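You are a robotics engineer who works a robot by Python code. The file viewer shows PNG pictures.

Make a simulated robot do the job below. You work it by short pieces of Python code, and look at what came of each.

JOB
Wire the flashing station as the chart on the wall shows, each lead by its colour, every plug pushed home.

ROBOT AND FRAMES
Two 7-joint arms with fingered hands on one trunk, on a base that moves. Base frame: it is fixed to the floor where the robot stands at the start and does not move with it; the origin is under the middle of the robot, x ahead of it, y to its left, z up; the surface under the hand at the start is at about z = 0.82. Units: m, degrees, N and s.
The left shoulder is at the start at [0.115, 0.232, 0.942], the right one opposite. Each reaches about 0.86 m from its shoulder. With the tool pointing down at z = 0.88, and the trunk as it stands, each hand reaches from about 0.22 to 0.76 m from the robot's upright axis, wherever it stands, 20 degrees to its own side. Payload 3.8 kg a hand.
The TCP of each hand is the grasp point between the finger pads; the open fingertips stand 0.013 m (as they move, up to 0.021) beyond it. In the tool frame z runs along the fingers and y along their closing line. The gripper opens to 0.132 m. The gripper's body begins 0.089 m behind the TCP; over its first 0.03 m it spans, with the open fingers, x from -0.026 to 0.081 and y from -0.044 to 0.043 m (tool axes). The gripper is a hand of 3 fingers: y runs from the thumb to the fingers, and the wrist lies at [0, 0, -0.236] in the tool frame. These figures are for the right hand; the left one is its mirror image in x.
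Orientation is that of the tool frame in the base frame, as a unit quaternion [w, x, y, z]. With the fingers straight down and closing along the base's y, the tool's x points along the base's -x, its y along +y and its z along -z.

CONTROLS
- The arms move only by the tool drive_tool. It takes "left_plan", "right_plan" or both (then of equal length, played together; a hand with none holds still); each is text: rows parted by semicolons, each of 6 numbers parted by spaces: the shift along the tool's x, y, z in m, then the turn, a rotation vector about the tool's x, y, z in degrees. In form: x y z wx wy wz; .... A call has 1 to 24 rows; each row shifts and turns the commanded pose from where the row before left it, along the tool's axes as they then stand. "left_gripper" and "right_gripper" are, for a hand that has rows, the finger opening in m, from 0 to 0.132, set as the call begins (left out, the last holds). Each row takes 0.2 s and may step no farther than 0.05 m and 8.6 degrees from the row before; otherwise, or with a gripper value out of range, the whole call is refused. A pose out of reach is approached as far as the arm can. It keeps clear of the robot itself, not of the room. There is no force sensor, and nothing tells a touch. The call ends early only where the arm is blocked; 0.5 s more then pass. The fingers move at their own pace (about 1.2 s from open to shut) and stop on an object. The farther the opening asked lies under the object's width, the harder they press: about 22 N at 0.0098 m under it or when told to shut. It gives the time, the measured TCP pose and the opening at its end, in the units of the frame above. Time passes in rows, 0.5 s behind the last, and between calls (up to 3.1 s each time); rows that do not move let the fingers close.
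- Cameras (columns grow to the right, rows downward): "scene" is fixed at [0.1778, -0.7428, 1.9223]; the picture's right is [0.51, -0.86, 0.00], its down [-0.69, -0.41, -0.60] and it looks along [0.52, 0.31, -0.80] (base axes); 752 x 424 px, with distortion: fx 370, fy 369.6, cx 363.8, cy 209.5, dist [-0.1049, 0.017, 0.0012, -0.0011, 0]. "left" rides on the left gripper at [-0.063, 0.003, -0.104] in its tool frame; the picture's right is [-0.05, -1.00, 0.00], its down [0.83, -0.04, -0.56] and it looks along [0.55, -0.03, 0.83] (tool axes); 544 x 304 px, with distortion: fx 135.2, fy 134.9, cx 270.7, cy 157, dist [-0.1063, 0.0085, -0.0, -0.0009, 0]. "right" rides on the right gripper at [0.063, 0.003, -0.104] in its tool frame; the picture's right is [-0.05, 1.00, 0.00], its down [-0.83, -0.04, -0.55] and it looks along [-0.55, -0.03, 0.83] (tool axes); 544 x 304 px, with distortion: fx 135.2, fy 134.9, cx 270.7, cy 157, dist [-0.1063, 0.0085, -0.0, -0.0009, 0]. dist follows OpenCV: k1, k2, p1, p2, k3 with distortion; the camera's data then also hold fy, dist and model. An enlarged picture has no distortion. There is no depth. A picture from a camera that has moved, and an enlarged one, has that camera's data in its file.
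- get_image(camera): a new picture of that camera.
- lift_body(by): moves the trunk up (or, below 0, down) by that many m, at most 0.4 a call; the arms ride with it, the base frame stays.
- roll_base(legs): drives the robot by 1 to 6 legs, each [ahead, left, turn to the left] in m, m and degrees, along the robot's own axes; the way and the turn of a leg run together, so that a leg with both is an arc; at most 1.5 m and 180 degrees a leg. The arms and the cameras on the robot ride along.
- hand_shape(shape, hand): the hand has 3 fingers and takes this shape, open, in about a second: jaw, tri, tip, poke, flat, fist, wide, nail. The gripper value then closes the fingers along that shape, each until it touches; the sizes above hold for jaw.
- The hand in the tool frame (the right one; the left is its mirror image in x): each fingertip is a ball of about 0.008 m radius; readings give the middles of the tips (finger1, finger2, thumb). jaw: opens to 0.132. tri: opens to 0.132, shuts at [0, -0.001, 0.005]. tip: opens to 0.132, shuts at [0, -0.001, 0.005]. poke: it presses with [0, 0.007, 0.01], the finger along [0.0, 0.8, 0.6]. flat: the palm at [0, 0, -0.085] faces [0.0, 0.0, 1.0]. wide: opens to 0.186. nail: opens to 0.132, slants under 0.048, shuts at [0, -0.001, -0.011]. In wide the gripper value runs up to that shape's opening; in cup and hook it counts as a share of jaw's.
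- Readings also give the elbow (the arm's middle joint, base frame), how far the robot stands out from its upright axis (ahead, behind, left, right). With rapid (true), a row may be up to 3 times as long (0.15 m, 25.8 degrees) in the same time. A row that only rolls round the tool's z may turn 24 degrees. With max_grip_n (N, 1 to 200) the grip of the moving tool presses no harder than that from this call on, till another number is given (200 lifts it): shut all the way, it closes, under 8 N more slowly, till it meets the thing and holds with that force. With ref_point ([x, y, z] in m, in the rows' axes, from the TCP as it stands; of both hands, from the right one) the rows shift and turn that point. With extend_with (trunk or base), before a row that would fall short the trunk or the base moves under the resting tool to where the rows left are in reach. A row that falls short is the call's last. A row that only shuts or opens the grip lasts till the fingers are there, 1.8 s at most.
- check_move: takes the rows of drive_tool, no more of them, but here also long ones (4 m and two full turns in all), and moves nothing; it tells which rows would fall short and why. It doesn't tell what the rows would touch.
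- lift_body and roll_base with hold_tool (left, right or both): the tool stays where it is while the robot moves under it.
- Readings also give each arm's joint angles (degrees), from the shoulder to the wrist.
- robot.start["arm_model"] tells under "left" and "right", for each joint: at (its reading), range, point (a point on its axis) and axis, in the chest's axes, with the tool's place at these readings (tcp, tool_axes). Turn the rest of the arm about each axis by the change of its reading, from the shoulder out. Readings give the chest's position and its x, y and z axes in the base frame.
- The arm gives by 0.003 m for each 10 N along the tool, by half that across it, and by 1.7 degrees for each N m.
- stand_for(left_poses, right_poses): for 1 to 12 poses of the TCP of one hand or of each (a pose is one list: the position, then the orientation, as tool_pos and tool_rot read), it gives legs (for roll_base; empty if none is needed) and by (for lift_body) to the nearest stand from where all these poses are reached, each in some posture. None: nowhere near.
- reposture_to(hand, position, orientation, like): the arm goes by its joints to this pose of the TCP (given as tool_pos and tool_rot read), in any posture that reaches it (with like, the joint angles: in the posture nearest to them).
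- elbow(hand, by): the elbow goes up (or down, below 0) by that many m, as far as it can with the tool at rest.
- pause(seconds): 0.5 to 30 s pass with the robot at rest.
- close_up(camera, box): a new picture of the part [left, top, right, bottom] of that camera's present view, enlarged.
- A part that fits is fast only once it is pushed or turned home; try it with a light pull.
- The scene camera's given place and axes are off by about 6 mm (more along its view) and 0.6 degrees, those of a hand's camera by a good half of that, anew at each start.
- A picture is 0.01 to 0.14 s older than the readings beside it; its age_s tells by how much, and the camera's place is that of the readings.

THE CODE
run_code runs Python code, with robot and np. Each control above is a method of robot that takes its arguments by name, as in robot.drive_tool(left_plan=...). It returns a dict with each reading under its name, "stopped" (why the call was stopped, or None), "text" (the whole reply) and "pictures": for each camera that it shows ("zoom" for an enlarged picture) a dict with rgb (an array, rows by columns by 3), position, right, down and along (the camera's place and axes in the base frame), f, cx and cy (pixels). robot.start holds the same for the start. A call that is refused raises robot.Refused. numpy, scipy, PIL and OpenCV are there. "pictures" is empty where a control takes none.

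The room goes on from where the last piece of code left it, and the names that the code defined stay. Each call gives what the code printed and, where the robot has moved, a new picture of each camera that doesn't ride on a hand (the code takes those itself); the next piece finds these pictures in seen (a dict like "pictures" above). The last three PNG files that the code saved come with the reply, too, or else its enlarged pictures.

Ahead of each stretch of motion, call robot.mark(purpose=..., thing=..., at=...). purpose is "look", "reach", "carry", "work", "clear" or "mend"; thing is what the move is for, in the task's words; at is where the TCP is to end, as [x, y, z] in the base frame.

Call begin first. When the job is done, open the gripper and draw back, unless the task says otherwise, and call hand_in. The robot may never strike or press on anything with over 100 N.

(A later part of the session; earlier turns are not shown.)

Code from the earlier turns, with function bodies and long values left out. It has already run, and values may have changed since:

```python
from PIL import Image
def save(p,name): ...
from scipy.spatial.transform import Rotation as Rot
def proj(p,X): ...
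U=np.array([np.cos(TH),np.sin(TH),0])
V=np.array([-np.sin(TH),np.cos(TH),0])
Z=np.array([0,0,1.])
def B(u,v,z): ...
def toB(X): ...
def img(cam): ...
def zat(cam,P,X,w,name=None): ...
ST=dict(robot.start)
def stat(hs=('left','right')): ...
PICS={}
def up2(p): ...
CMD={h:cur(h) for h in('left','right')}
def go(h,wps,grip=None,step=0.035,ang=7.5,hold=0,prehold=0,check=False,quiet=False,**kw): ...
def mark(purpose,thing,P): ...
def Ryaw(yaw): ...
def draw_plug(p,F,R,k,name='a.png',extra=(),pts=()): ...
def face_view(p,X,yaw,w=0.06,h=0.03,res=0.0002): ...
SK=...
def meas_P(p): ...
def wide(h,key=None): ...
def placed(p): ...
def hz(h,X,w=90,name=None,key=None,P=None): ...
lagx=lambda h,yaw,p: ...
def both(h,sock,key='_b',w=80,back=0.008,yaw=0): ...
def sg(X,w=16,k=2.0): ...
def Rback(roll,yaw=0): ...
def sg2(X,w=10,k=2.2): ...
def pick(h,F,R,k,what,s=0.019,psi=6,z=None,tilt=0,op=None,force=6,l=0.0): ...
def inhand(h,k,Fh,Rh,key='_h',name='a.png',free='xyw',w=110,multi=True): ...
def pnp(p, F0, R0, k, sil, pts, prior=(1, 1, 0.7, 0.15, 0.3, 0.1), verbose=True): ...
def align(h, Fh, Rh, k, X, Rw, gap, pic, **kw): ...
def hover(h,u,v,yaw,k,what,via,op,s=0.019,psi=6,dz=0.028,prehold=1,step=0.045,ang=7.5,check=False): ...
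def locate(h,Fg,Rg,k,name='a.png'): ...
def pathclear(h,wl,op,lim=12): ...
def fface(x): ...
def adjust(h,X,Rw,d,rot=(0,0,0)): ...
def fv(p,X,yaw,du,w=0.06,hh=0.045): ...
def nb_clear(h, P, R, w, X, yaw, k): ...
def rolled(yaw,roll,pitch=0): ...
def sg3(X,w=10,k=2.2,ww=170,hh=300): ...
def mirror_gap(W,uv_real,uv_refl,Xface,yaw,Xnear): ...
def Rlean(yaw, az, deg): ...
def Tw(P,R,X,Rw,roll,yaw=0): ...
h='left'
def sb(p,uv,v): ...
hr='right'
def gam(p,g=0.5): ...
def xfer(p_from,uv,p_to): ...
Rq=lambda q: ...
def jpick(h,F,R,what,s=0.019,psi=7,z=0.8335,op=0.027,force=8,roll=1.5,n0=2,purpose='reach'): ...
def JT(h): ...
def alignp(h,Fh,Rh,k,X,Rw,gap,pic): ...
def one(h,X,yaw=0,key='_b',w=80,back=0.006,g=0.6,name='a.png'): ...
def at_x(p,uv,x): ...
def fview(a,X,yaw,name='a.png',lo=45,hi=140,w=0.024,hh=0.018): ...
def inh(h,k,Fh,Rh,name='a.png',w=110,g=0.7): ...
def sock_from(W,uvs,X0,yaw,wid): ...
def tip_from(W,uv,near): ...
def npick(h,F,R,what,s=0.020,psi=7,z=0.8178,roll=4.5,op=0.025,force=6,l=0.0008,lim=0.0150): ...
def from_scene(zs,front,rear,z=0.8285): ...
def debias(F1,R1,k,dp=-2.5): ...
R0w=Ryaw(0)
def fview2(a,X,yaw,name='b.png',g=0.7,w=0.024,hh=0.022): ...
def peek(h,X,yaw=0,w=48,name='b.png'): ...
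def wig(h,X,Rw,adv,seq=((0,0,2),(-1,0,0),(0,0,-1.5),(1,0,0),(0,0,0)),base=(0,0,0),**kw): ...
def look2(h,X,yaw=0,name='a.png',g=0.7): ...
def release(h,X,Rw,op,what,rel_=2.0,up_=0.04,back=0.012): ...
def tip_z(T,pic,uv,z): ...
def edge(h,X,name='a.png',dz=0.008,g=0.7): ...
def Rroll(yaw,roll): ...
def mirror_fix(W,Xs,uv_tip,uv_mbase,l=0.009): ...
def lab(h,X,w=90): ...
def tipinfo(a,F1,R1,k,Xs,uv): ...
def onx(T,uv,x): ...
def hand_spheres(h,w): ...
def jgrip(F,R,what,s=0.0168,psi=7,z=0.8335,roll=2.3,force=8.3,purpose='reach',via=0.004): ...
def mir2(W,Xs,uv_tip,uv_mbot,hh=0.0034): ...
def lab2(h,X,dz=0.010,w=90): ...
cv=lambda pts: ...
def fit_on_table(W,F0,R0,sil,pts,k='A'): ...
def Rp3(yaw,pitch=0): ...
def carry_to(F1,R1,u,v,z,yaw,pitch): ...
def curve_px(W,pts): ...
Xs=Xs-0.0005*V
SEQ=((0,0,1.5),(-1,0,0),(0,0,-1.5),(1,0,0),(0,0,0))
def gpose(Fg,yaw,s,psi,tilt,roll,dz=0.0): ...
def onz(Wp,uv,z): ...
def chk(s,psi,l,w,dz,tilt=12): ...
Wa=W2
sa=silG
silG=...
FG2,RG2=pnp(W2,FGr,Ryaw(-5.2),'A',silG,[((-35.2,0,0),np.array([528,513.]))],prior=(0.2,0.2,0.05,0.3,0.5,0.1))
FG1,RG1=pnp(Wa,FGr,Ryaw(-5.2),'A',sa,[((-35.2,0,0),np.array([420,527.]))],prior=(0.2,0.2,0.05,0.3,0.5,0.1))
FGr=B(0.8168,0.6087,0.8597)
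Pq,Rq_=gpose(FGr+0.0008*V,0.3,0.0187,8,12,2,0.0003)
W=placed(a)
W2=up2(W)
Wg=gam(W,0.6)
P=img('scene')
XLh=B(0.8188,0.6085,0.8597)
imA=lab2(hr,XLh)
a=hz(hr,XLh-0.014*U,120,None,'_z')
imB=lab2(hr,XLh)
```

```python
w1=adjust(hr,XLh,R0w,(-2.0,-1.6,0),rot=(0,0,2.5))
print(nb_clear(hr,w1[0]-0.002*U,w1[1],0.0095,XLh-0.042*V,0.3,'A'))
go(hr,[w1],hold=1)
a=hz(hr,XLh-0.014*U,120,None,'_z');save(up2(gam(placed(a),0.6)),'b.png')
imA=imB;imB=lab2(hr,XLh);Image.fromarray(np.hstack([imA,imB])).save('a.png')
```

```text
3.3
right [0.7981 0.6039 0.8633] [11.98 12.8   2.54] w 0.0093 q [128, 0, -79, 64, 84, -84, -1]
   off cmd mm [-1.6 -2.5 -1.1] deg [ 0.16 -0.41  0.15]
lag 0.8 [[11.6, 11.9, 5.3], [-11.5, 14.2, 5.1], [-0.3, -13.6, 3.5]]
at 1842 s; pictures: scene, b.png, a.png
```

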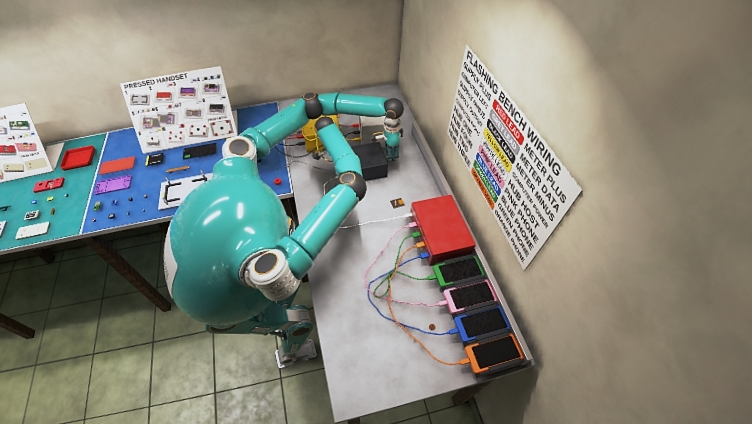

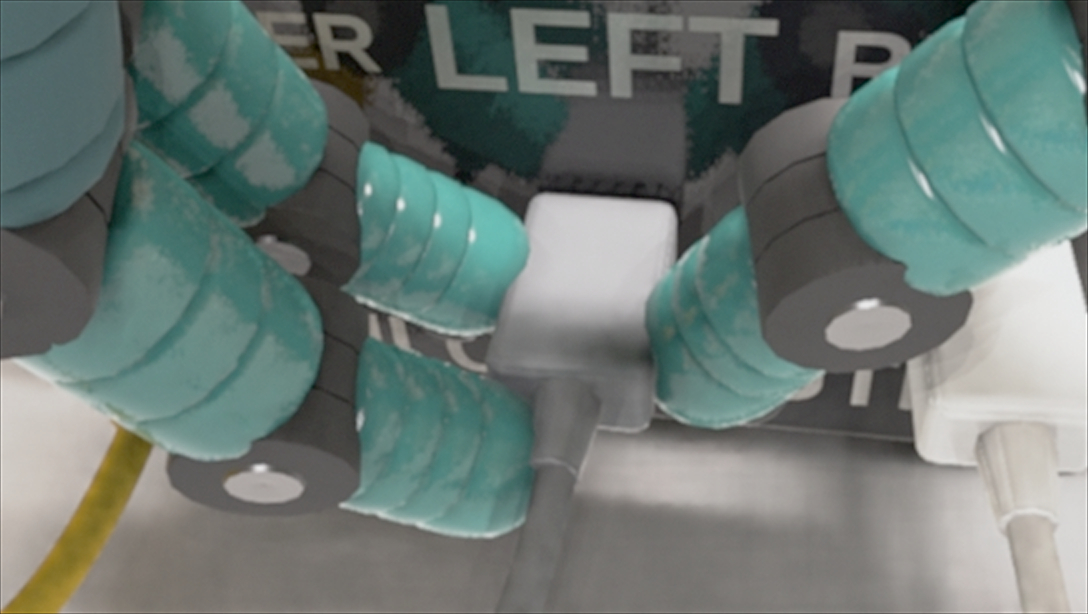

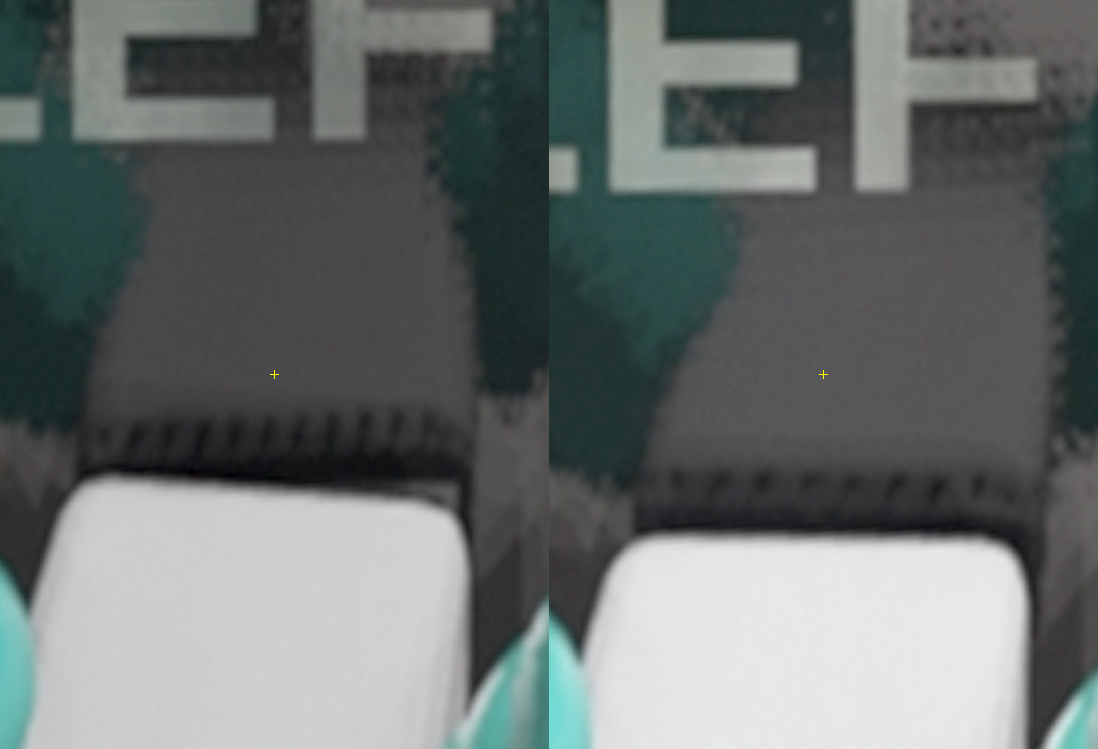

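```python
CM=CMD[hr]
go(hr,[adjust(hr,XLh,R0w,(1.0,-0.4,0))],quiet=True)
wig(hr,XLh,R0w,4.5,seq=SEQ)
a=hz(hr,XLh-0.014*U,120,None,'_z');save(up2(gam(placed(a),0.6)),'b.png')
imA=imB;imB=lab2(hr,XLh);Image.fromarray(np.hstack([imA,imB])).save('a.png');stat([h])
```

```text
right [0.8003 0.6041 0.8638] [12.46 12.39  2.72] w 0.0094 q [128, 0, -78, 64, 84, -84, -2]
   off cmd mm [-4.9 -1.8 -0.6] deg [0.25 0.03 0.65]
lag 4.7 [[11.3, 13.6, 4.7], [-11.5, 14.2, 5.1], [-0.3, -13.6, 3.5]]
left [0.9916 0.5874 0.8859] [ 0.11  0.15 -0.06] w 0.0 q [108, 54, -65, 71, 89, -97, -58]
at 1849 s; pictures: scene, b.png, a.png
```

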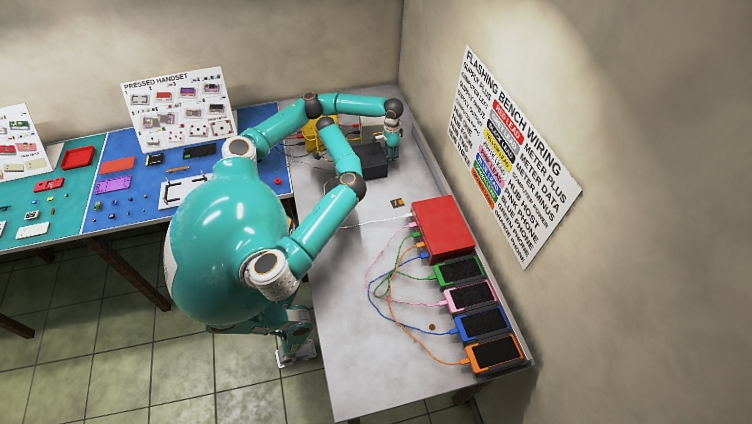

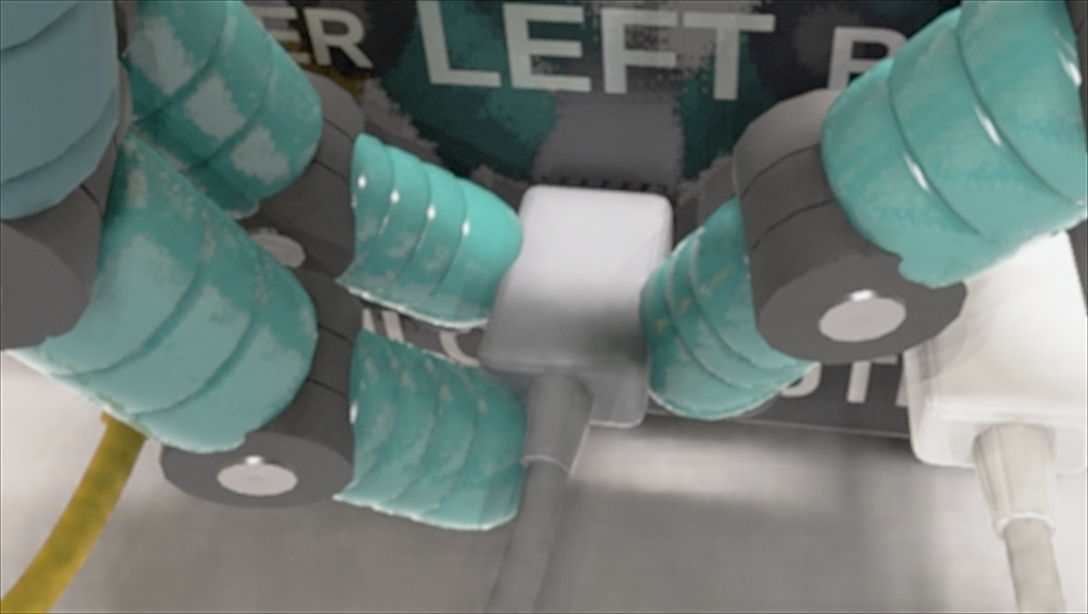

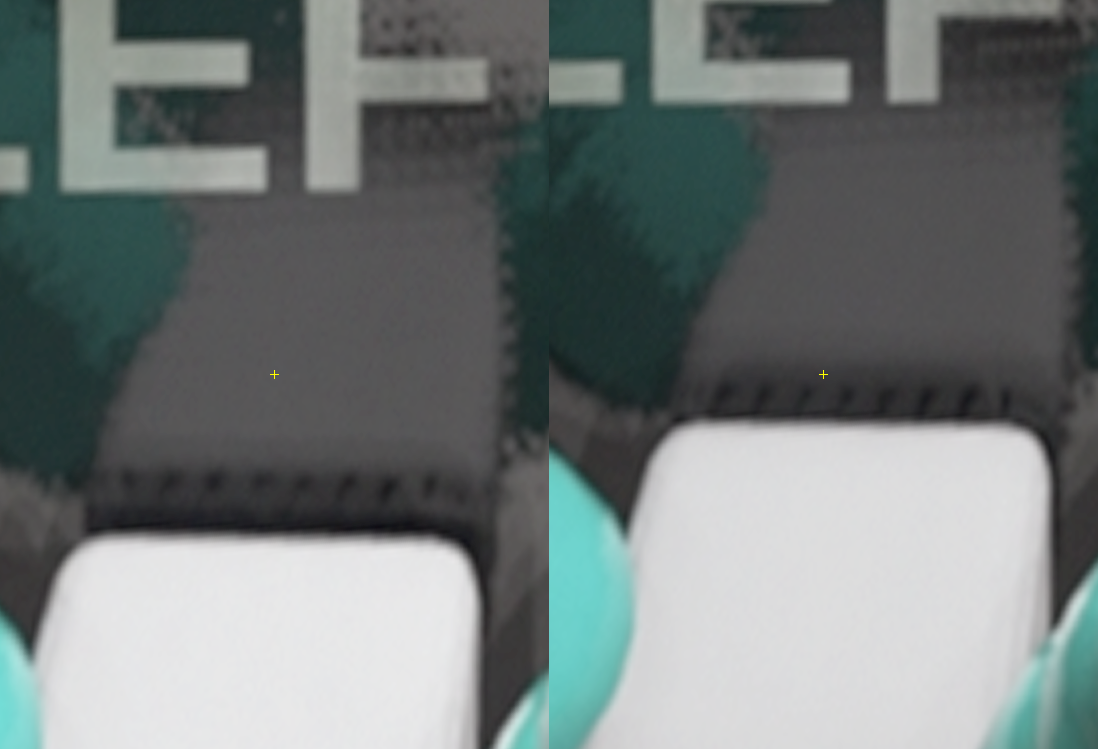

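```python
def rawgap(a,name=None):
    save(up2(gam(placed(a),0.6)),name)
a0=hz(hr,XLh+0.006*Z,60,None,'_z')
wig(hr,XLh,R0w,2.0,seq=((0,0,1.0),(0,0,-1.0),(0,0,0)))
a1=hz(hr,XLh+0.006*Z,60,None,'_z')
imA=imB;imB=lab2(hr,XLh);Image.fromarray(np.hstack([imA,imB])).save('a.png')
Image.fromarray(np.hstack([up2(gam(placed(x),0.6))['rgb'][:,280:830] for x in(a0,a1)])).save('b.png')
```

```text
right [0.8028 0.6041 0.8646] [12.44 12.45  2.5 ] w 0.0094 q [128, 0, -78, 63, 85, -84, -2]
   off cmd mm [-4.3 -1.8  0.2] deg [ 0.05 -0.08  0.63]
lag 4.8 [[11.3, 13.6, 4.7], [-11.5, 14.2, 5.1], [-0.3, -13.6, 3.5]]
at 1856 s; pictures: scene, a.png, b.png
```

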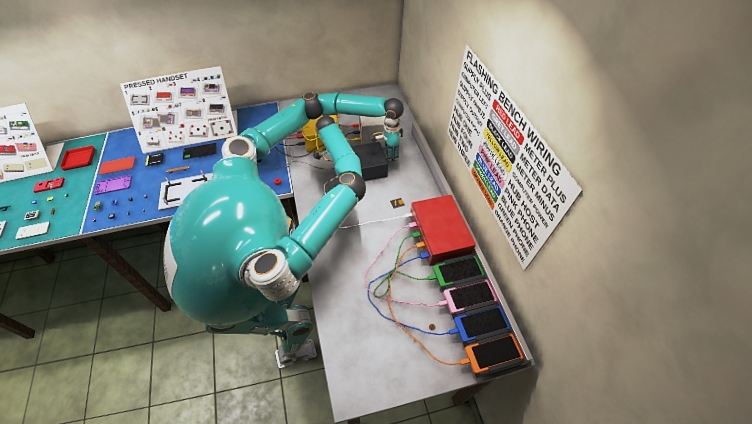

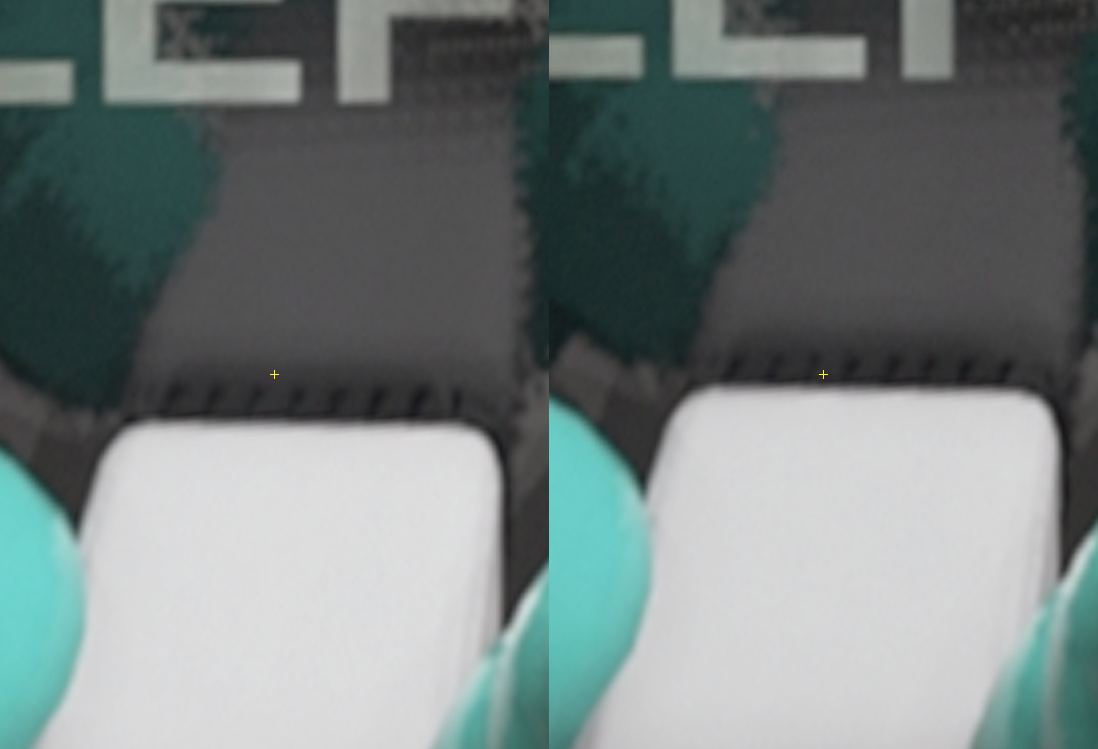

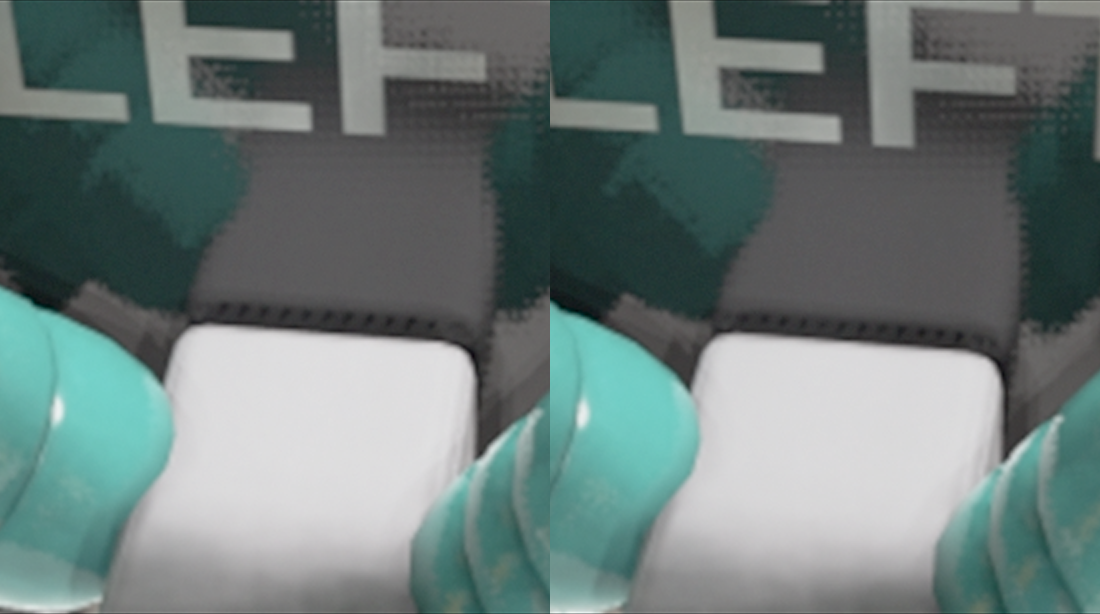

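```python
mark('work','grey lead, big plug: light pull',CMD[hr][0]-0.009*U)
go(hr,[adjust(hr,XLh,R0w,(-9.3,0,0))],step=0.004,hold=1)
a2=hz(hr,XLh+0.006*Z,60,None,'_z')
imA=imB;imB=lab2(hr,XLh);Image.fromarray(np.hstack([imA,imB])).save('a.png')
Image.fromarray(np.hstack([up2(gam(placed(x),0.6))['rgb'][:,280:830] for x in(a1,a2)])).save('b.png')
```

```text
right [0.8    0.6029 0.8641] [11.99 12.77  2.65] w 0.0093 q [128, 0, -78, 64, 84, -84, -1]
   off cmd mm [ 2.1 -3.  -0.3] deg [ 0.26 -0.35  0.16]
lag -2.0 [[11.3, 13.6, 4.7], [-11.5, 14.2, 5.1], [-0.3, -13.6, 3.5]]
at 1860 s; pictures: scene, a.png, b.png
```

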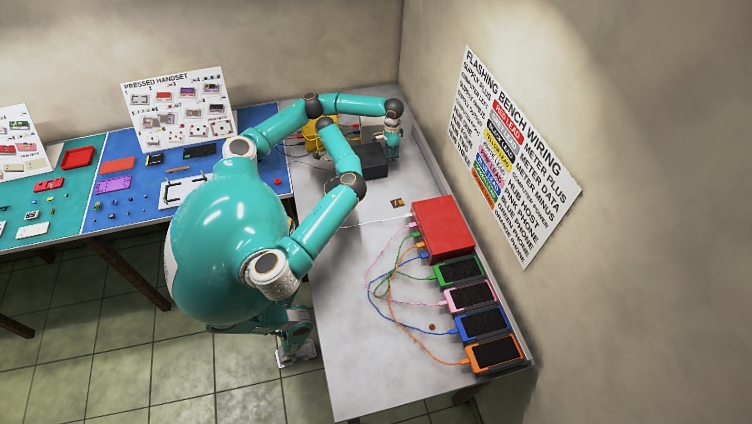

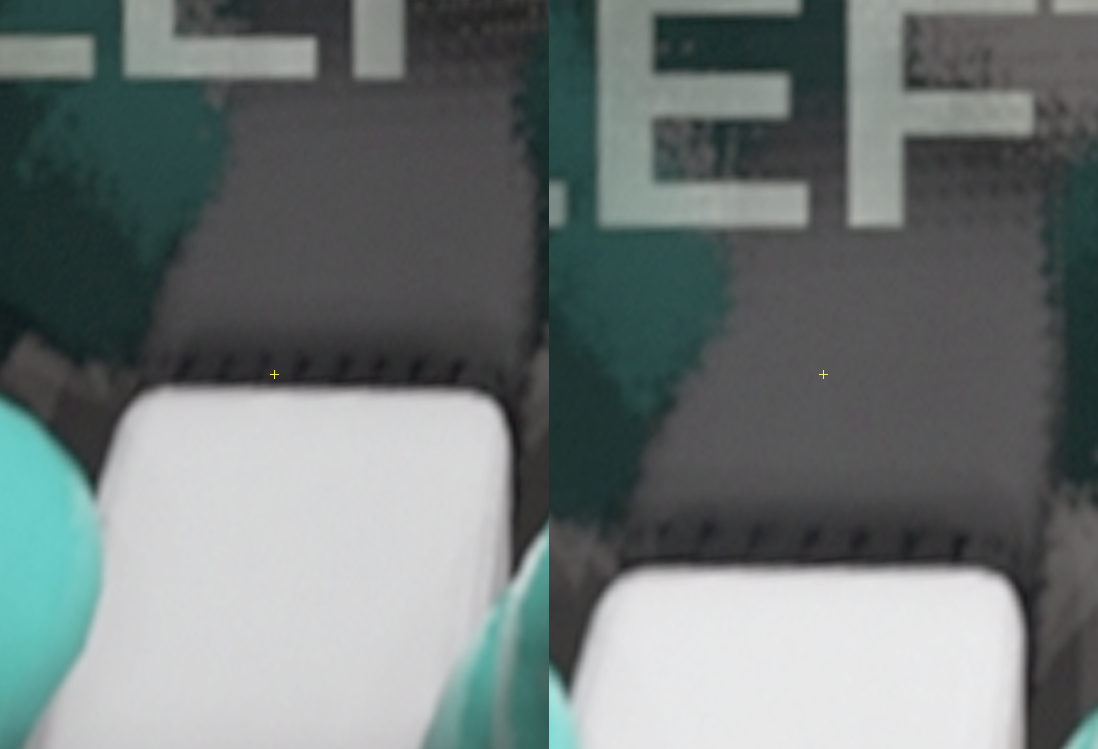

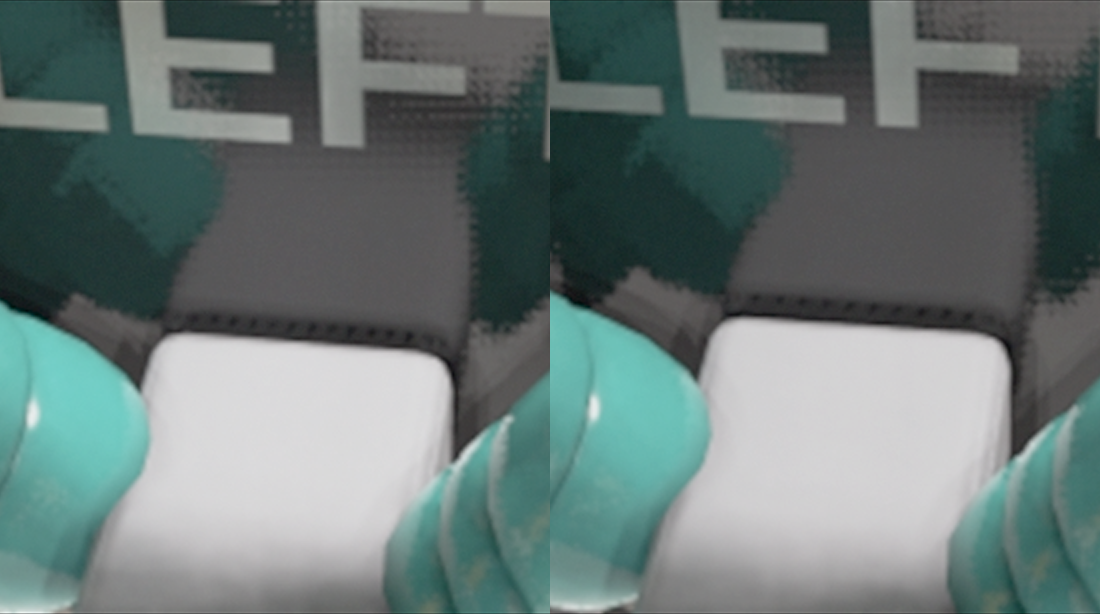

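```python
go(hr,[adjust(hr,XLh,R0w,(-2.0,0,0))],step=0.004,hold=1)
a3=hz(hr,XLh+0.006*Z,60,None,'_z')
print(lagx(hr,0,a3)*1e3)
Image.fromarray(np.hstack([up2(gam(placed(x),0.6))['rgb'][:,280:830] for x in(a2,a3)])).save('b.png')
a=hz(hr,XLh-0.014*U,140,None,'_z');save(up2(gam(placed(a),0.6)),'a.png')
```

```text
right [0.7999 0.6042 0.8648] [12.   12.88  2.68] w 0.0093 q [128, 0, -78, 64, 84, -84, -1]
   off cmd mm [ 4.1 -1.8  0.4] deg [ 0.31 -0.45  0.16]
-4.524618028482054
at 1866 s; pictures: scene, b.png, a.png
```

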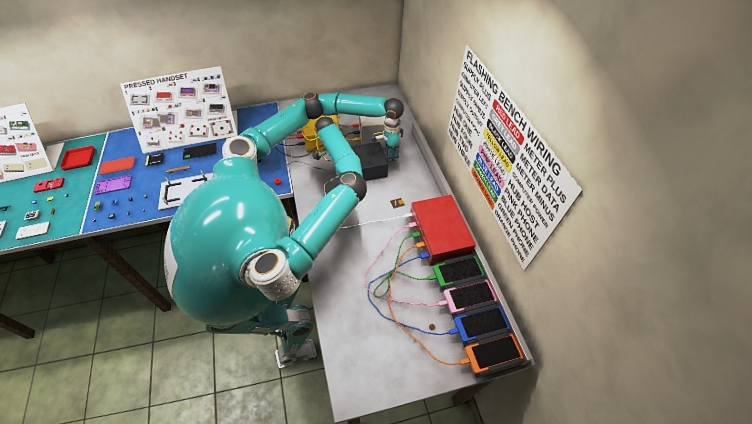

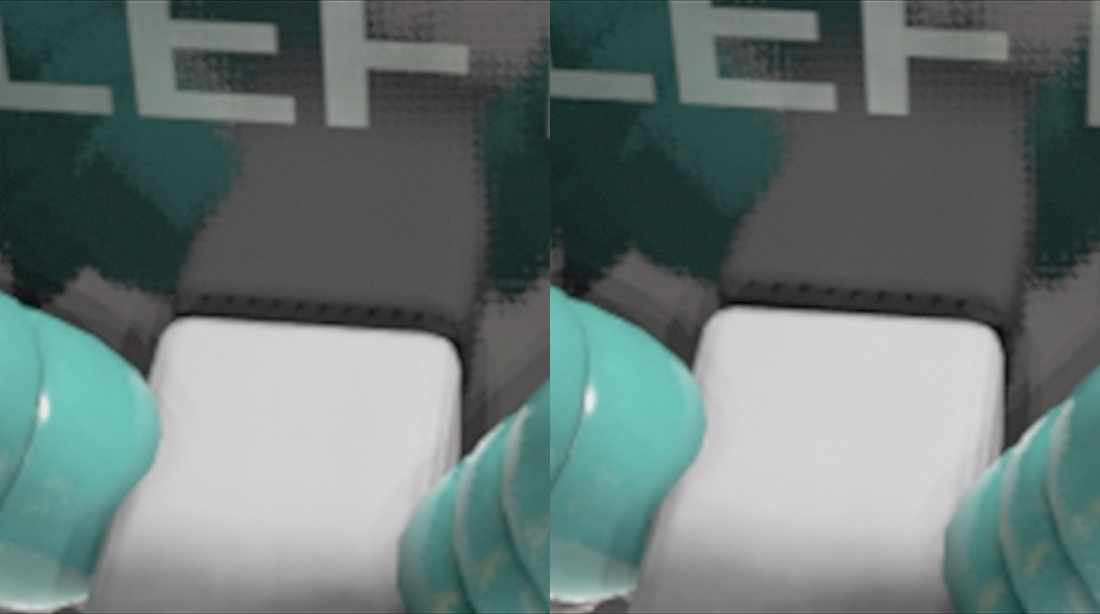

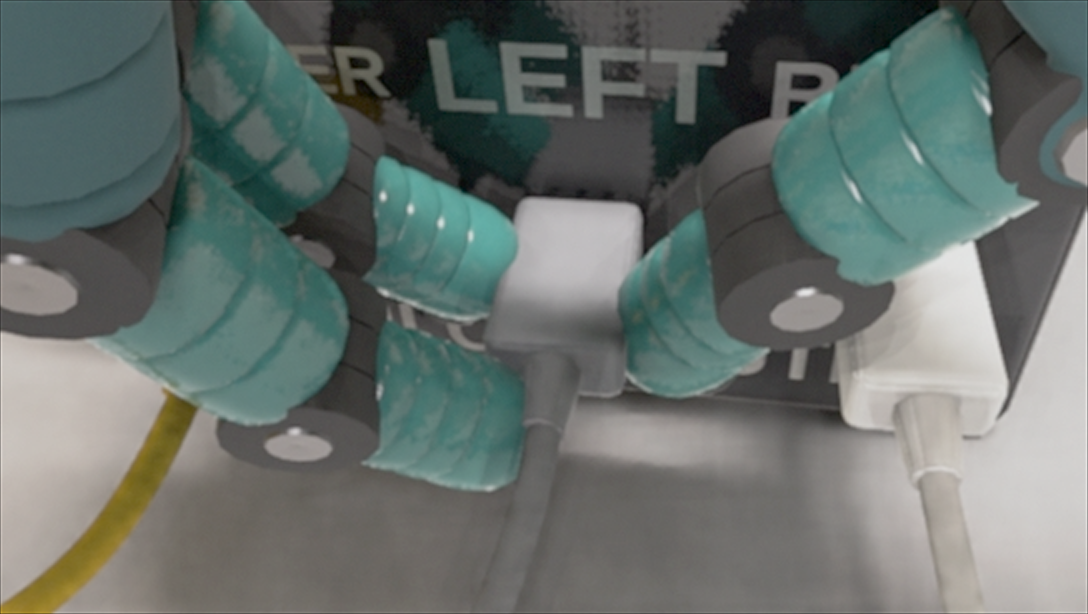

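```python
Pn,Rn=adjust(hr,XLh,R0w,(2.5,0,0))
Xn=XLh+0.002*U
for l in(0,0.0005,0.001):print(l,[nb_clear(hr,Pn+l*V,Rn,w,X,0.3,'A') for w in(0.017,0.019) for X in(Xn+0.042*V,Xn-0.042*V,Xn)])
mark('clear','grey lead, big plug',Pn+0.04*Z-0.02*U)
go(hr,[(Pn+0.0005*V,Rn)],quiet=True)
go(hr,[(Pn+0.0008*V,Rn)],grip=0.0185,quiet=True,hold=1)
print(np.round(np.array(ST[hr+'_fingertips'])*1e3,1).tolist())
go(hr,[(Pn+0.0008*V+0.015*Z-0.001*U,Rn),(Pn+0.055*Z-0.006*U,Rn)],step=0.02)
a=hz(hr,Xn-0.012*U,130,None,'_z');save(up2(gam(placed(a),0.6)),'a.png')
```

```text
0 [np.float64(6.2), np.float64(0.4), np.float64(0.2), np.float64(5.5), np.float64(-0.4), np.float64(1.1)]
0.0005 [np.float64(5.8), np.float64(0.8), np.float64(0.7), np.float64(5.0), np.float64(-0.0), np.float64(1.6)]
0.001 [np.float64(5.4), np.float64(1.2), np.float64(1.1), np.float64(4.6), np.float64(0.4), np.float64(2.1)]
[[12.1, 17.4, 5.6], [-11.7, 17.9, 5.4], [0.2, -18.3, 4.1]]
right [0.7925 0.6035 0.919 ] [12.2  12.81  2.52] w 0.0178 q [133, 2, -75, 64, 88, -88, -1]
   off cmd mm [ 0.1 -2.4 -0.4] deg [ 0.14 -0.42  0.37]
at 1872 s; pictures: scene, a.png
```

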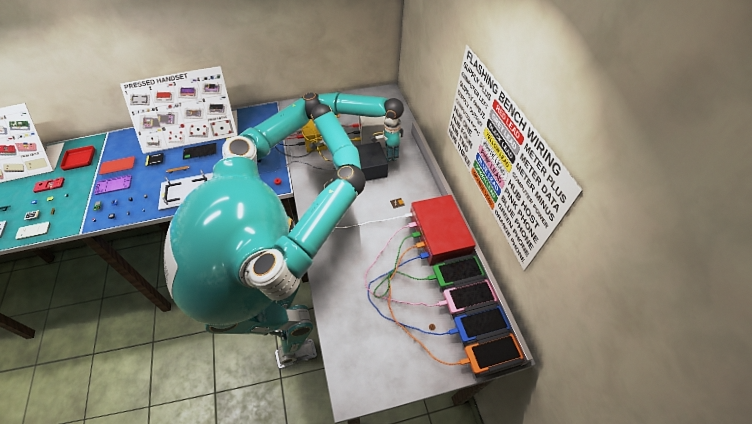

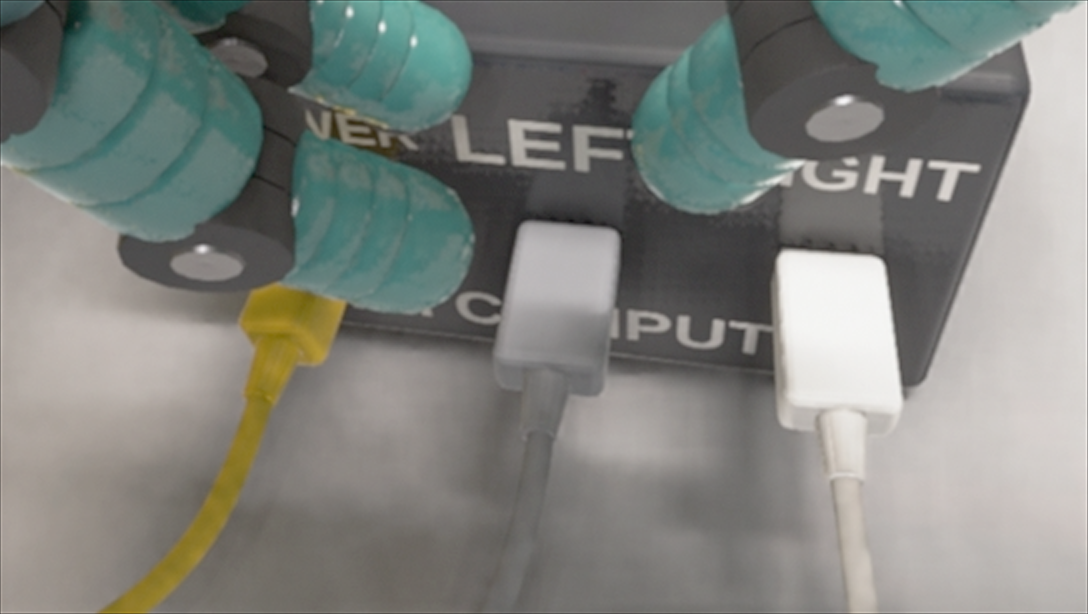

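```python
ims=[]
for dv in(0,-0.042):
    a=hz(hr,Xn+dv*V+0.004*Z,50,None,'_z');W=placed(a)
    im=face_view(W,Xn+0.001*U+dv*V+0.008*Z,0.3,0.026,0.032,0.00005);ims.append((255*(im/255.)**0.6).astype(np.uint8))
Image.fromarray(np.hstack(ims)).save('a.png')
q=wide(hr,'_w');save(up2(q),'b.png')
```

```text
at 1877 s; pictures: a.png, b.png
```

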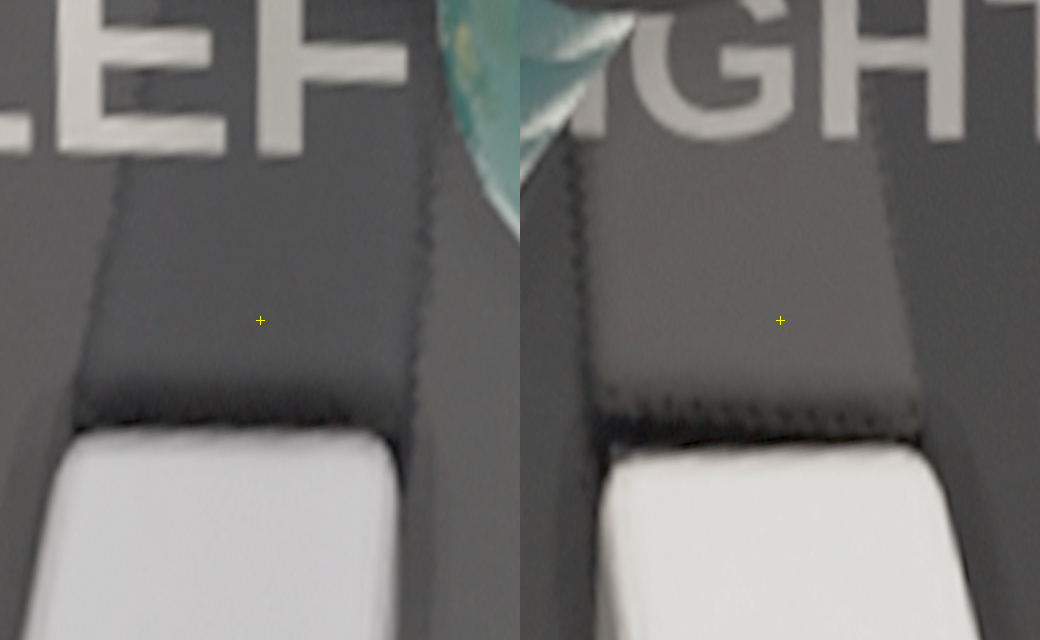

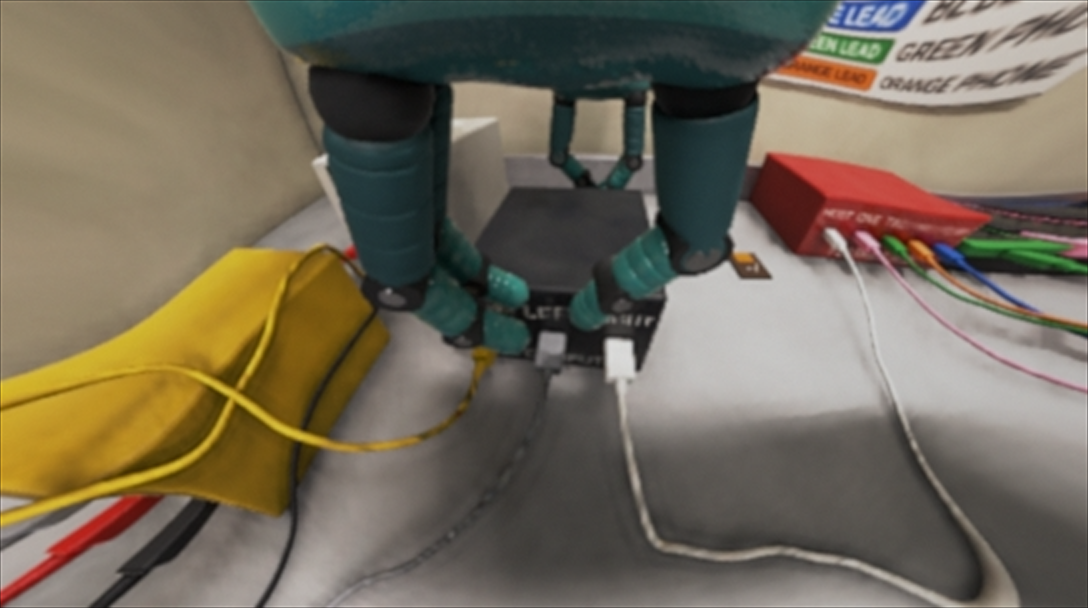

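```python
P=img('scene')
def crop_at(X,w=40,k=1,size=(360,300)):
    p=zat('scene',P,X,125);c=proj(p,X);im=Image.fromarray(p['rgb']);hw=w*6/2
    return np.array(im.transform(size,Image.EXTENT,(c[0]-hw,c[1]-hw*size[1]/size[0],c[0]+hw,c[1]+hw*size[1]/size[0]),Image.BICUBIC))
off=0.012*U+0.005*V
rows=[]
ks=['hH','h1','h2','h3','h4','gr','pk','bl','or']
ims=[crop_at(SK[k]+off-0.010*U,w=20) for k in ks]
Image.fromarray(np.vstack([np.hstack(ims[i:i+3]) for i in(0,3,6)])).save('a.png')
p=zat('scene',P,B(0.93,0.07,0.84),280,'b.png')
```

```text
at 1885 s; pictures: a.png, b.png
```

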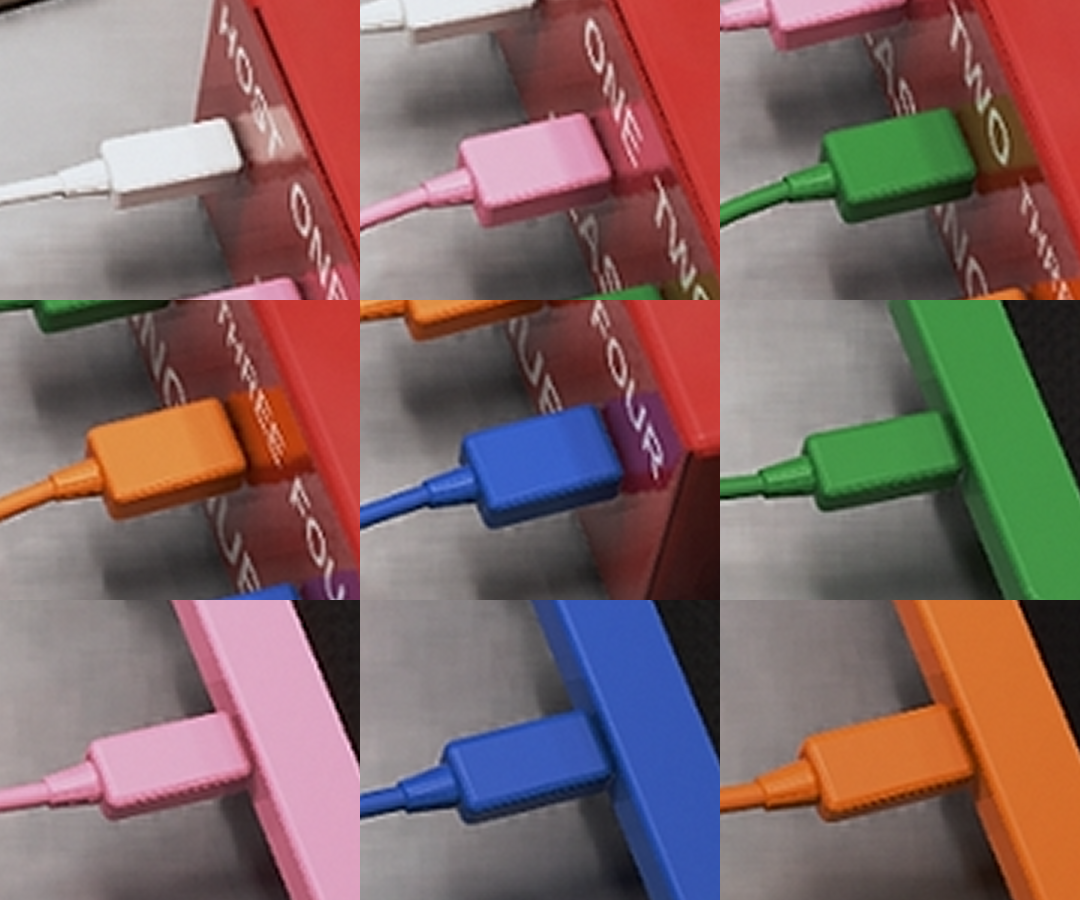

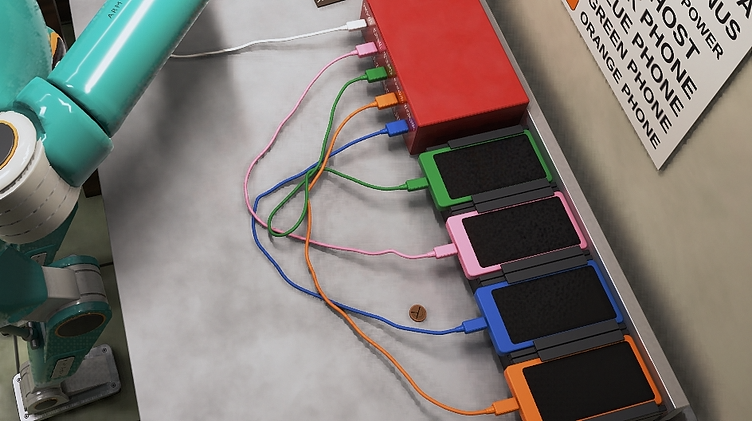

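```python
P0,R0=CMD[hr]
Pend=B(0.80,0.10,0.985)
mark('clear','grey lead, big plug',Pend)
go(hr,[(B(0.785,0.585,0.95),R0)],grip=0.07,step=0.02)
ims=[]
for dv in(0.042,0,-0.042):
    a=hz(hr,Xn+dv*V+0.004*Z,50,None,'_z');W=placed(a)
    im=face_view(W,Xn+0.001*U+dv*V+0.008*Z,0.3,0.022,0.036,0.00006);ims.append((255*(im/255.)**0.6).astype(np.uint8))
Image.fromarray(np.hstack(ims)).save('a.png')
a=hz(hr,Xn-0.012*U,110,None,'_z');save(up2(gam(placed(a),0.6)),'b.png')
q=wide(hr,'_w');save(up2(q),'c.png')
```

```text
right [0.7856 0.5813 0.9502] [12.2  12.81  2.52] w 0.0685 q [134, 6, -72, 71, 89, -91, 2]
   off cmd mm [ 0.6 -3.7  0.2] deg [ 0.14 -0.42  0.37]
at 1893 s; pictures: scene, a.png, b.png, c.png
```

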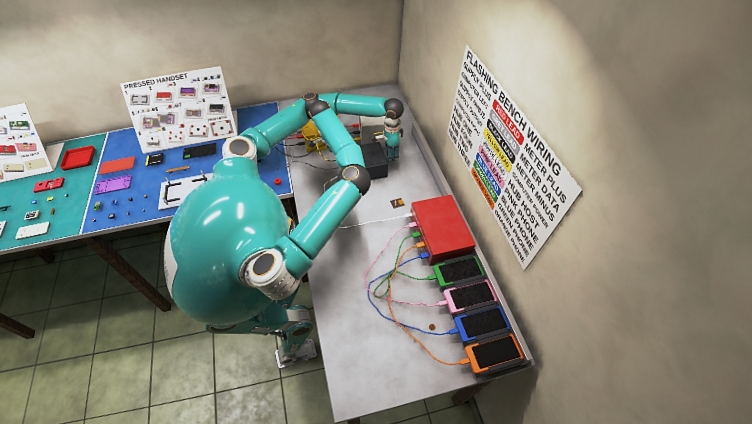

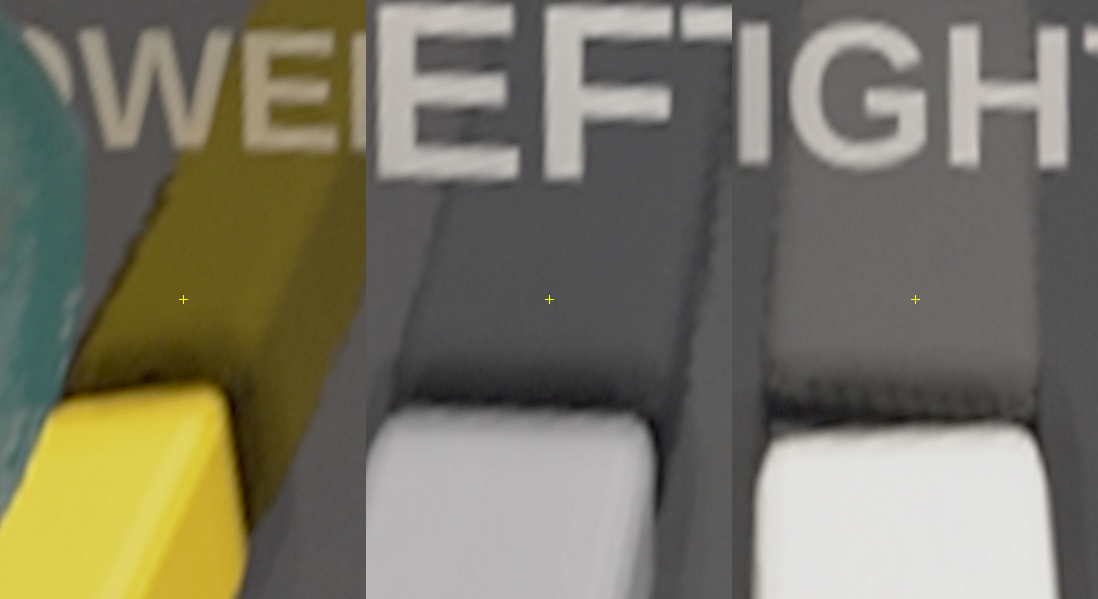

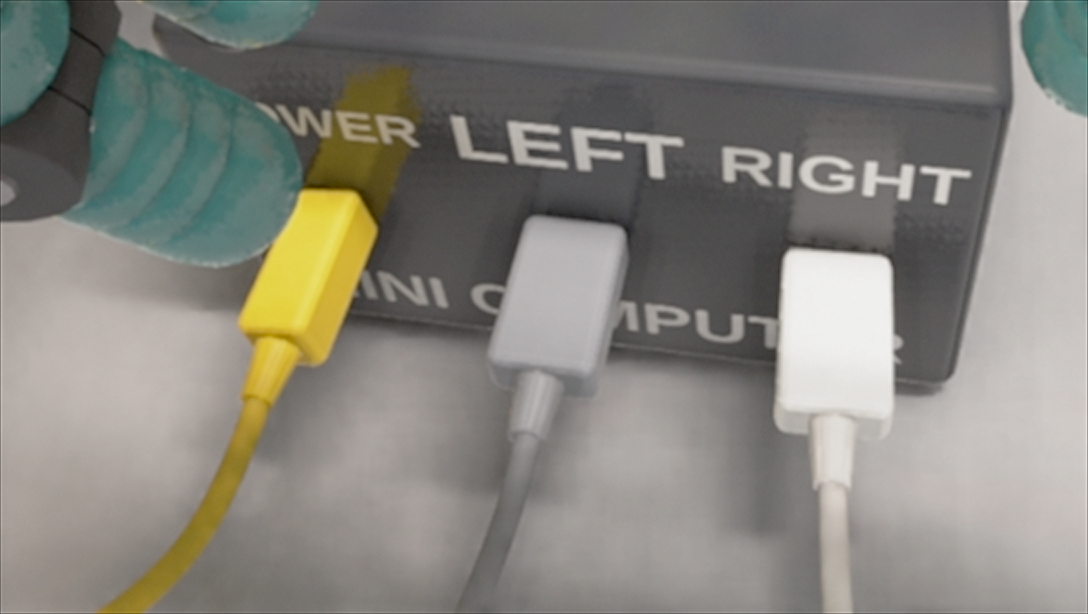

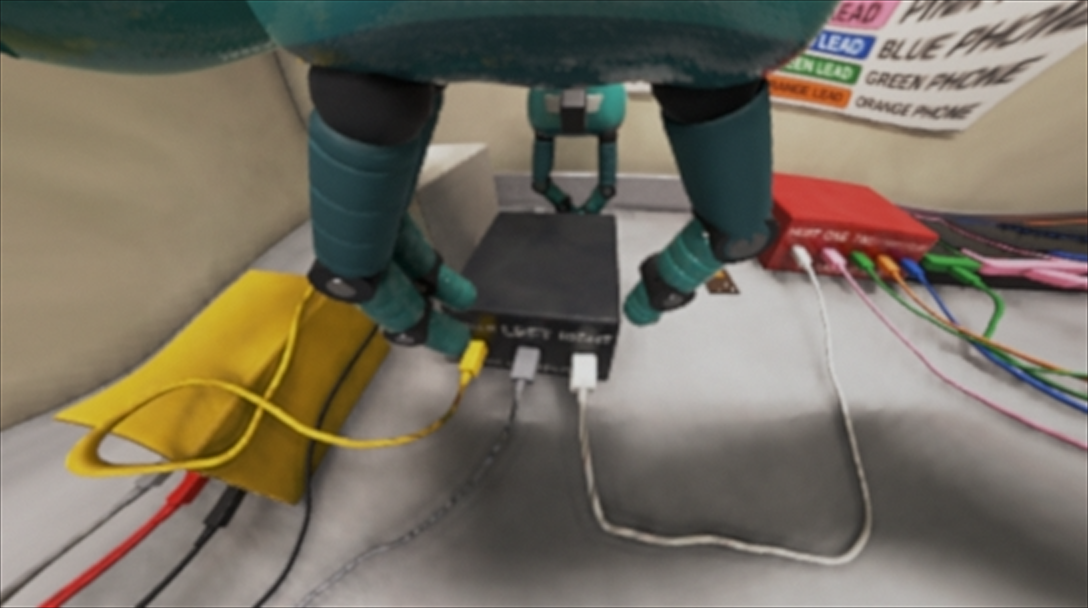

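```python
W=placed(PICS['_o']);ims=[]
for dv in(0.042,0,-0.042):
    im=face_view(W,Xs+0.001*U+dv*V+0.008*Z,0,0.022,0.036,0.00006);ims.append((255*(im/255.)**0.6).astype(np.uint8))
Image.fromarray(np.hstack(ims)).save('a.png')
for k in PICS:
    p=PICS[k]
    if isinstance(p,dict) and 'cmd' in p and p.get('clock',0)>0: 
        c=toB(p['cmd'][0])
        if 0.5<c[1]<0.66 and c[0]<0.85:print(k,p.get('hand'),p.get('clock'),c.round(3))
```

```text
meter0 left 75.3 [0.689 0.508 0.826]
sup0 left 75.3 [0.689 0.508 0.826]
l3 left 78.3 [0.756 0.53  0.846]
l4 left 80.0 [0.795 0.556 0.818]
l5 left 81.5 [0.795 0.556 0.818]
l6 left 83.7 [0.773 0.552 0.819]
l7 left 86.0 [0.783 0.563 0.818]
_b right 983.7 [0.798 0.565 0.851]
c0 left 212.8 [0.771 0.605 0.853]
c1 left 212.8 [0.771 0.605 0.853]
p0 left 388.2 [0.776 0.644 0.852]
pref left 388.2 [0.776 0.644 0.852]
c4 left 408.9 [0.803 0.643 0.85 ]
_z right 1886.3 [0.785 0.585 0.949]
_w right 1886.3 [0.785 0.585 0.949]
_z2 right 851.1 [0.797 0.565 0.867]
at 1893 s; pictures: a.png
```

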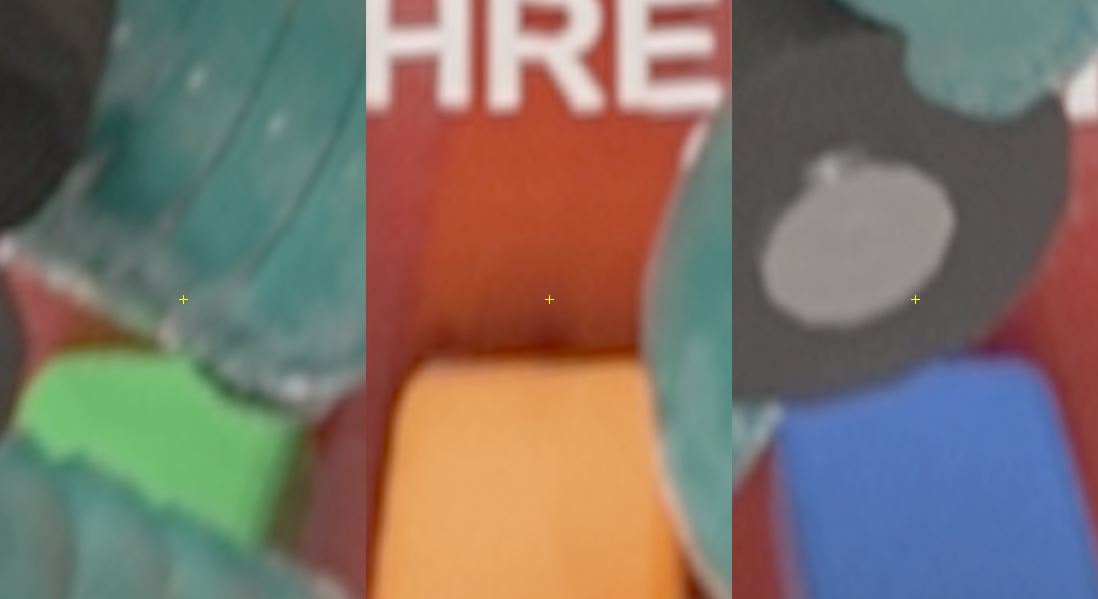

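```python
save(up2(gam(placed(PICS['_z2']),0.6)),'a.png');save(up2(gam(placed(PICS['_b']),0.6)),'b.png')
a=hz(hr,Xn-0.042*V-0.006*U,45,None,'_z');save(up2(gam(placed(a),0.6)),'c.png')
```

```text
at 1895 s; pictures: a.png, b.png, c.png
```

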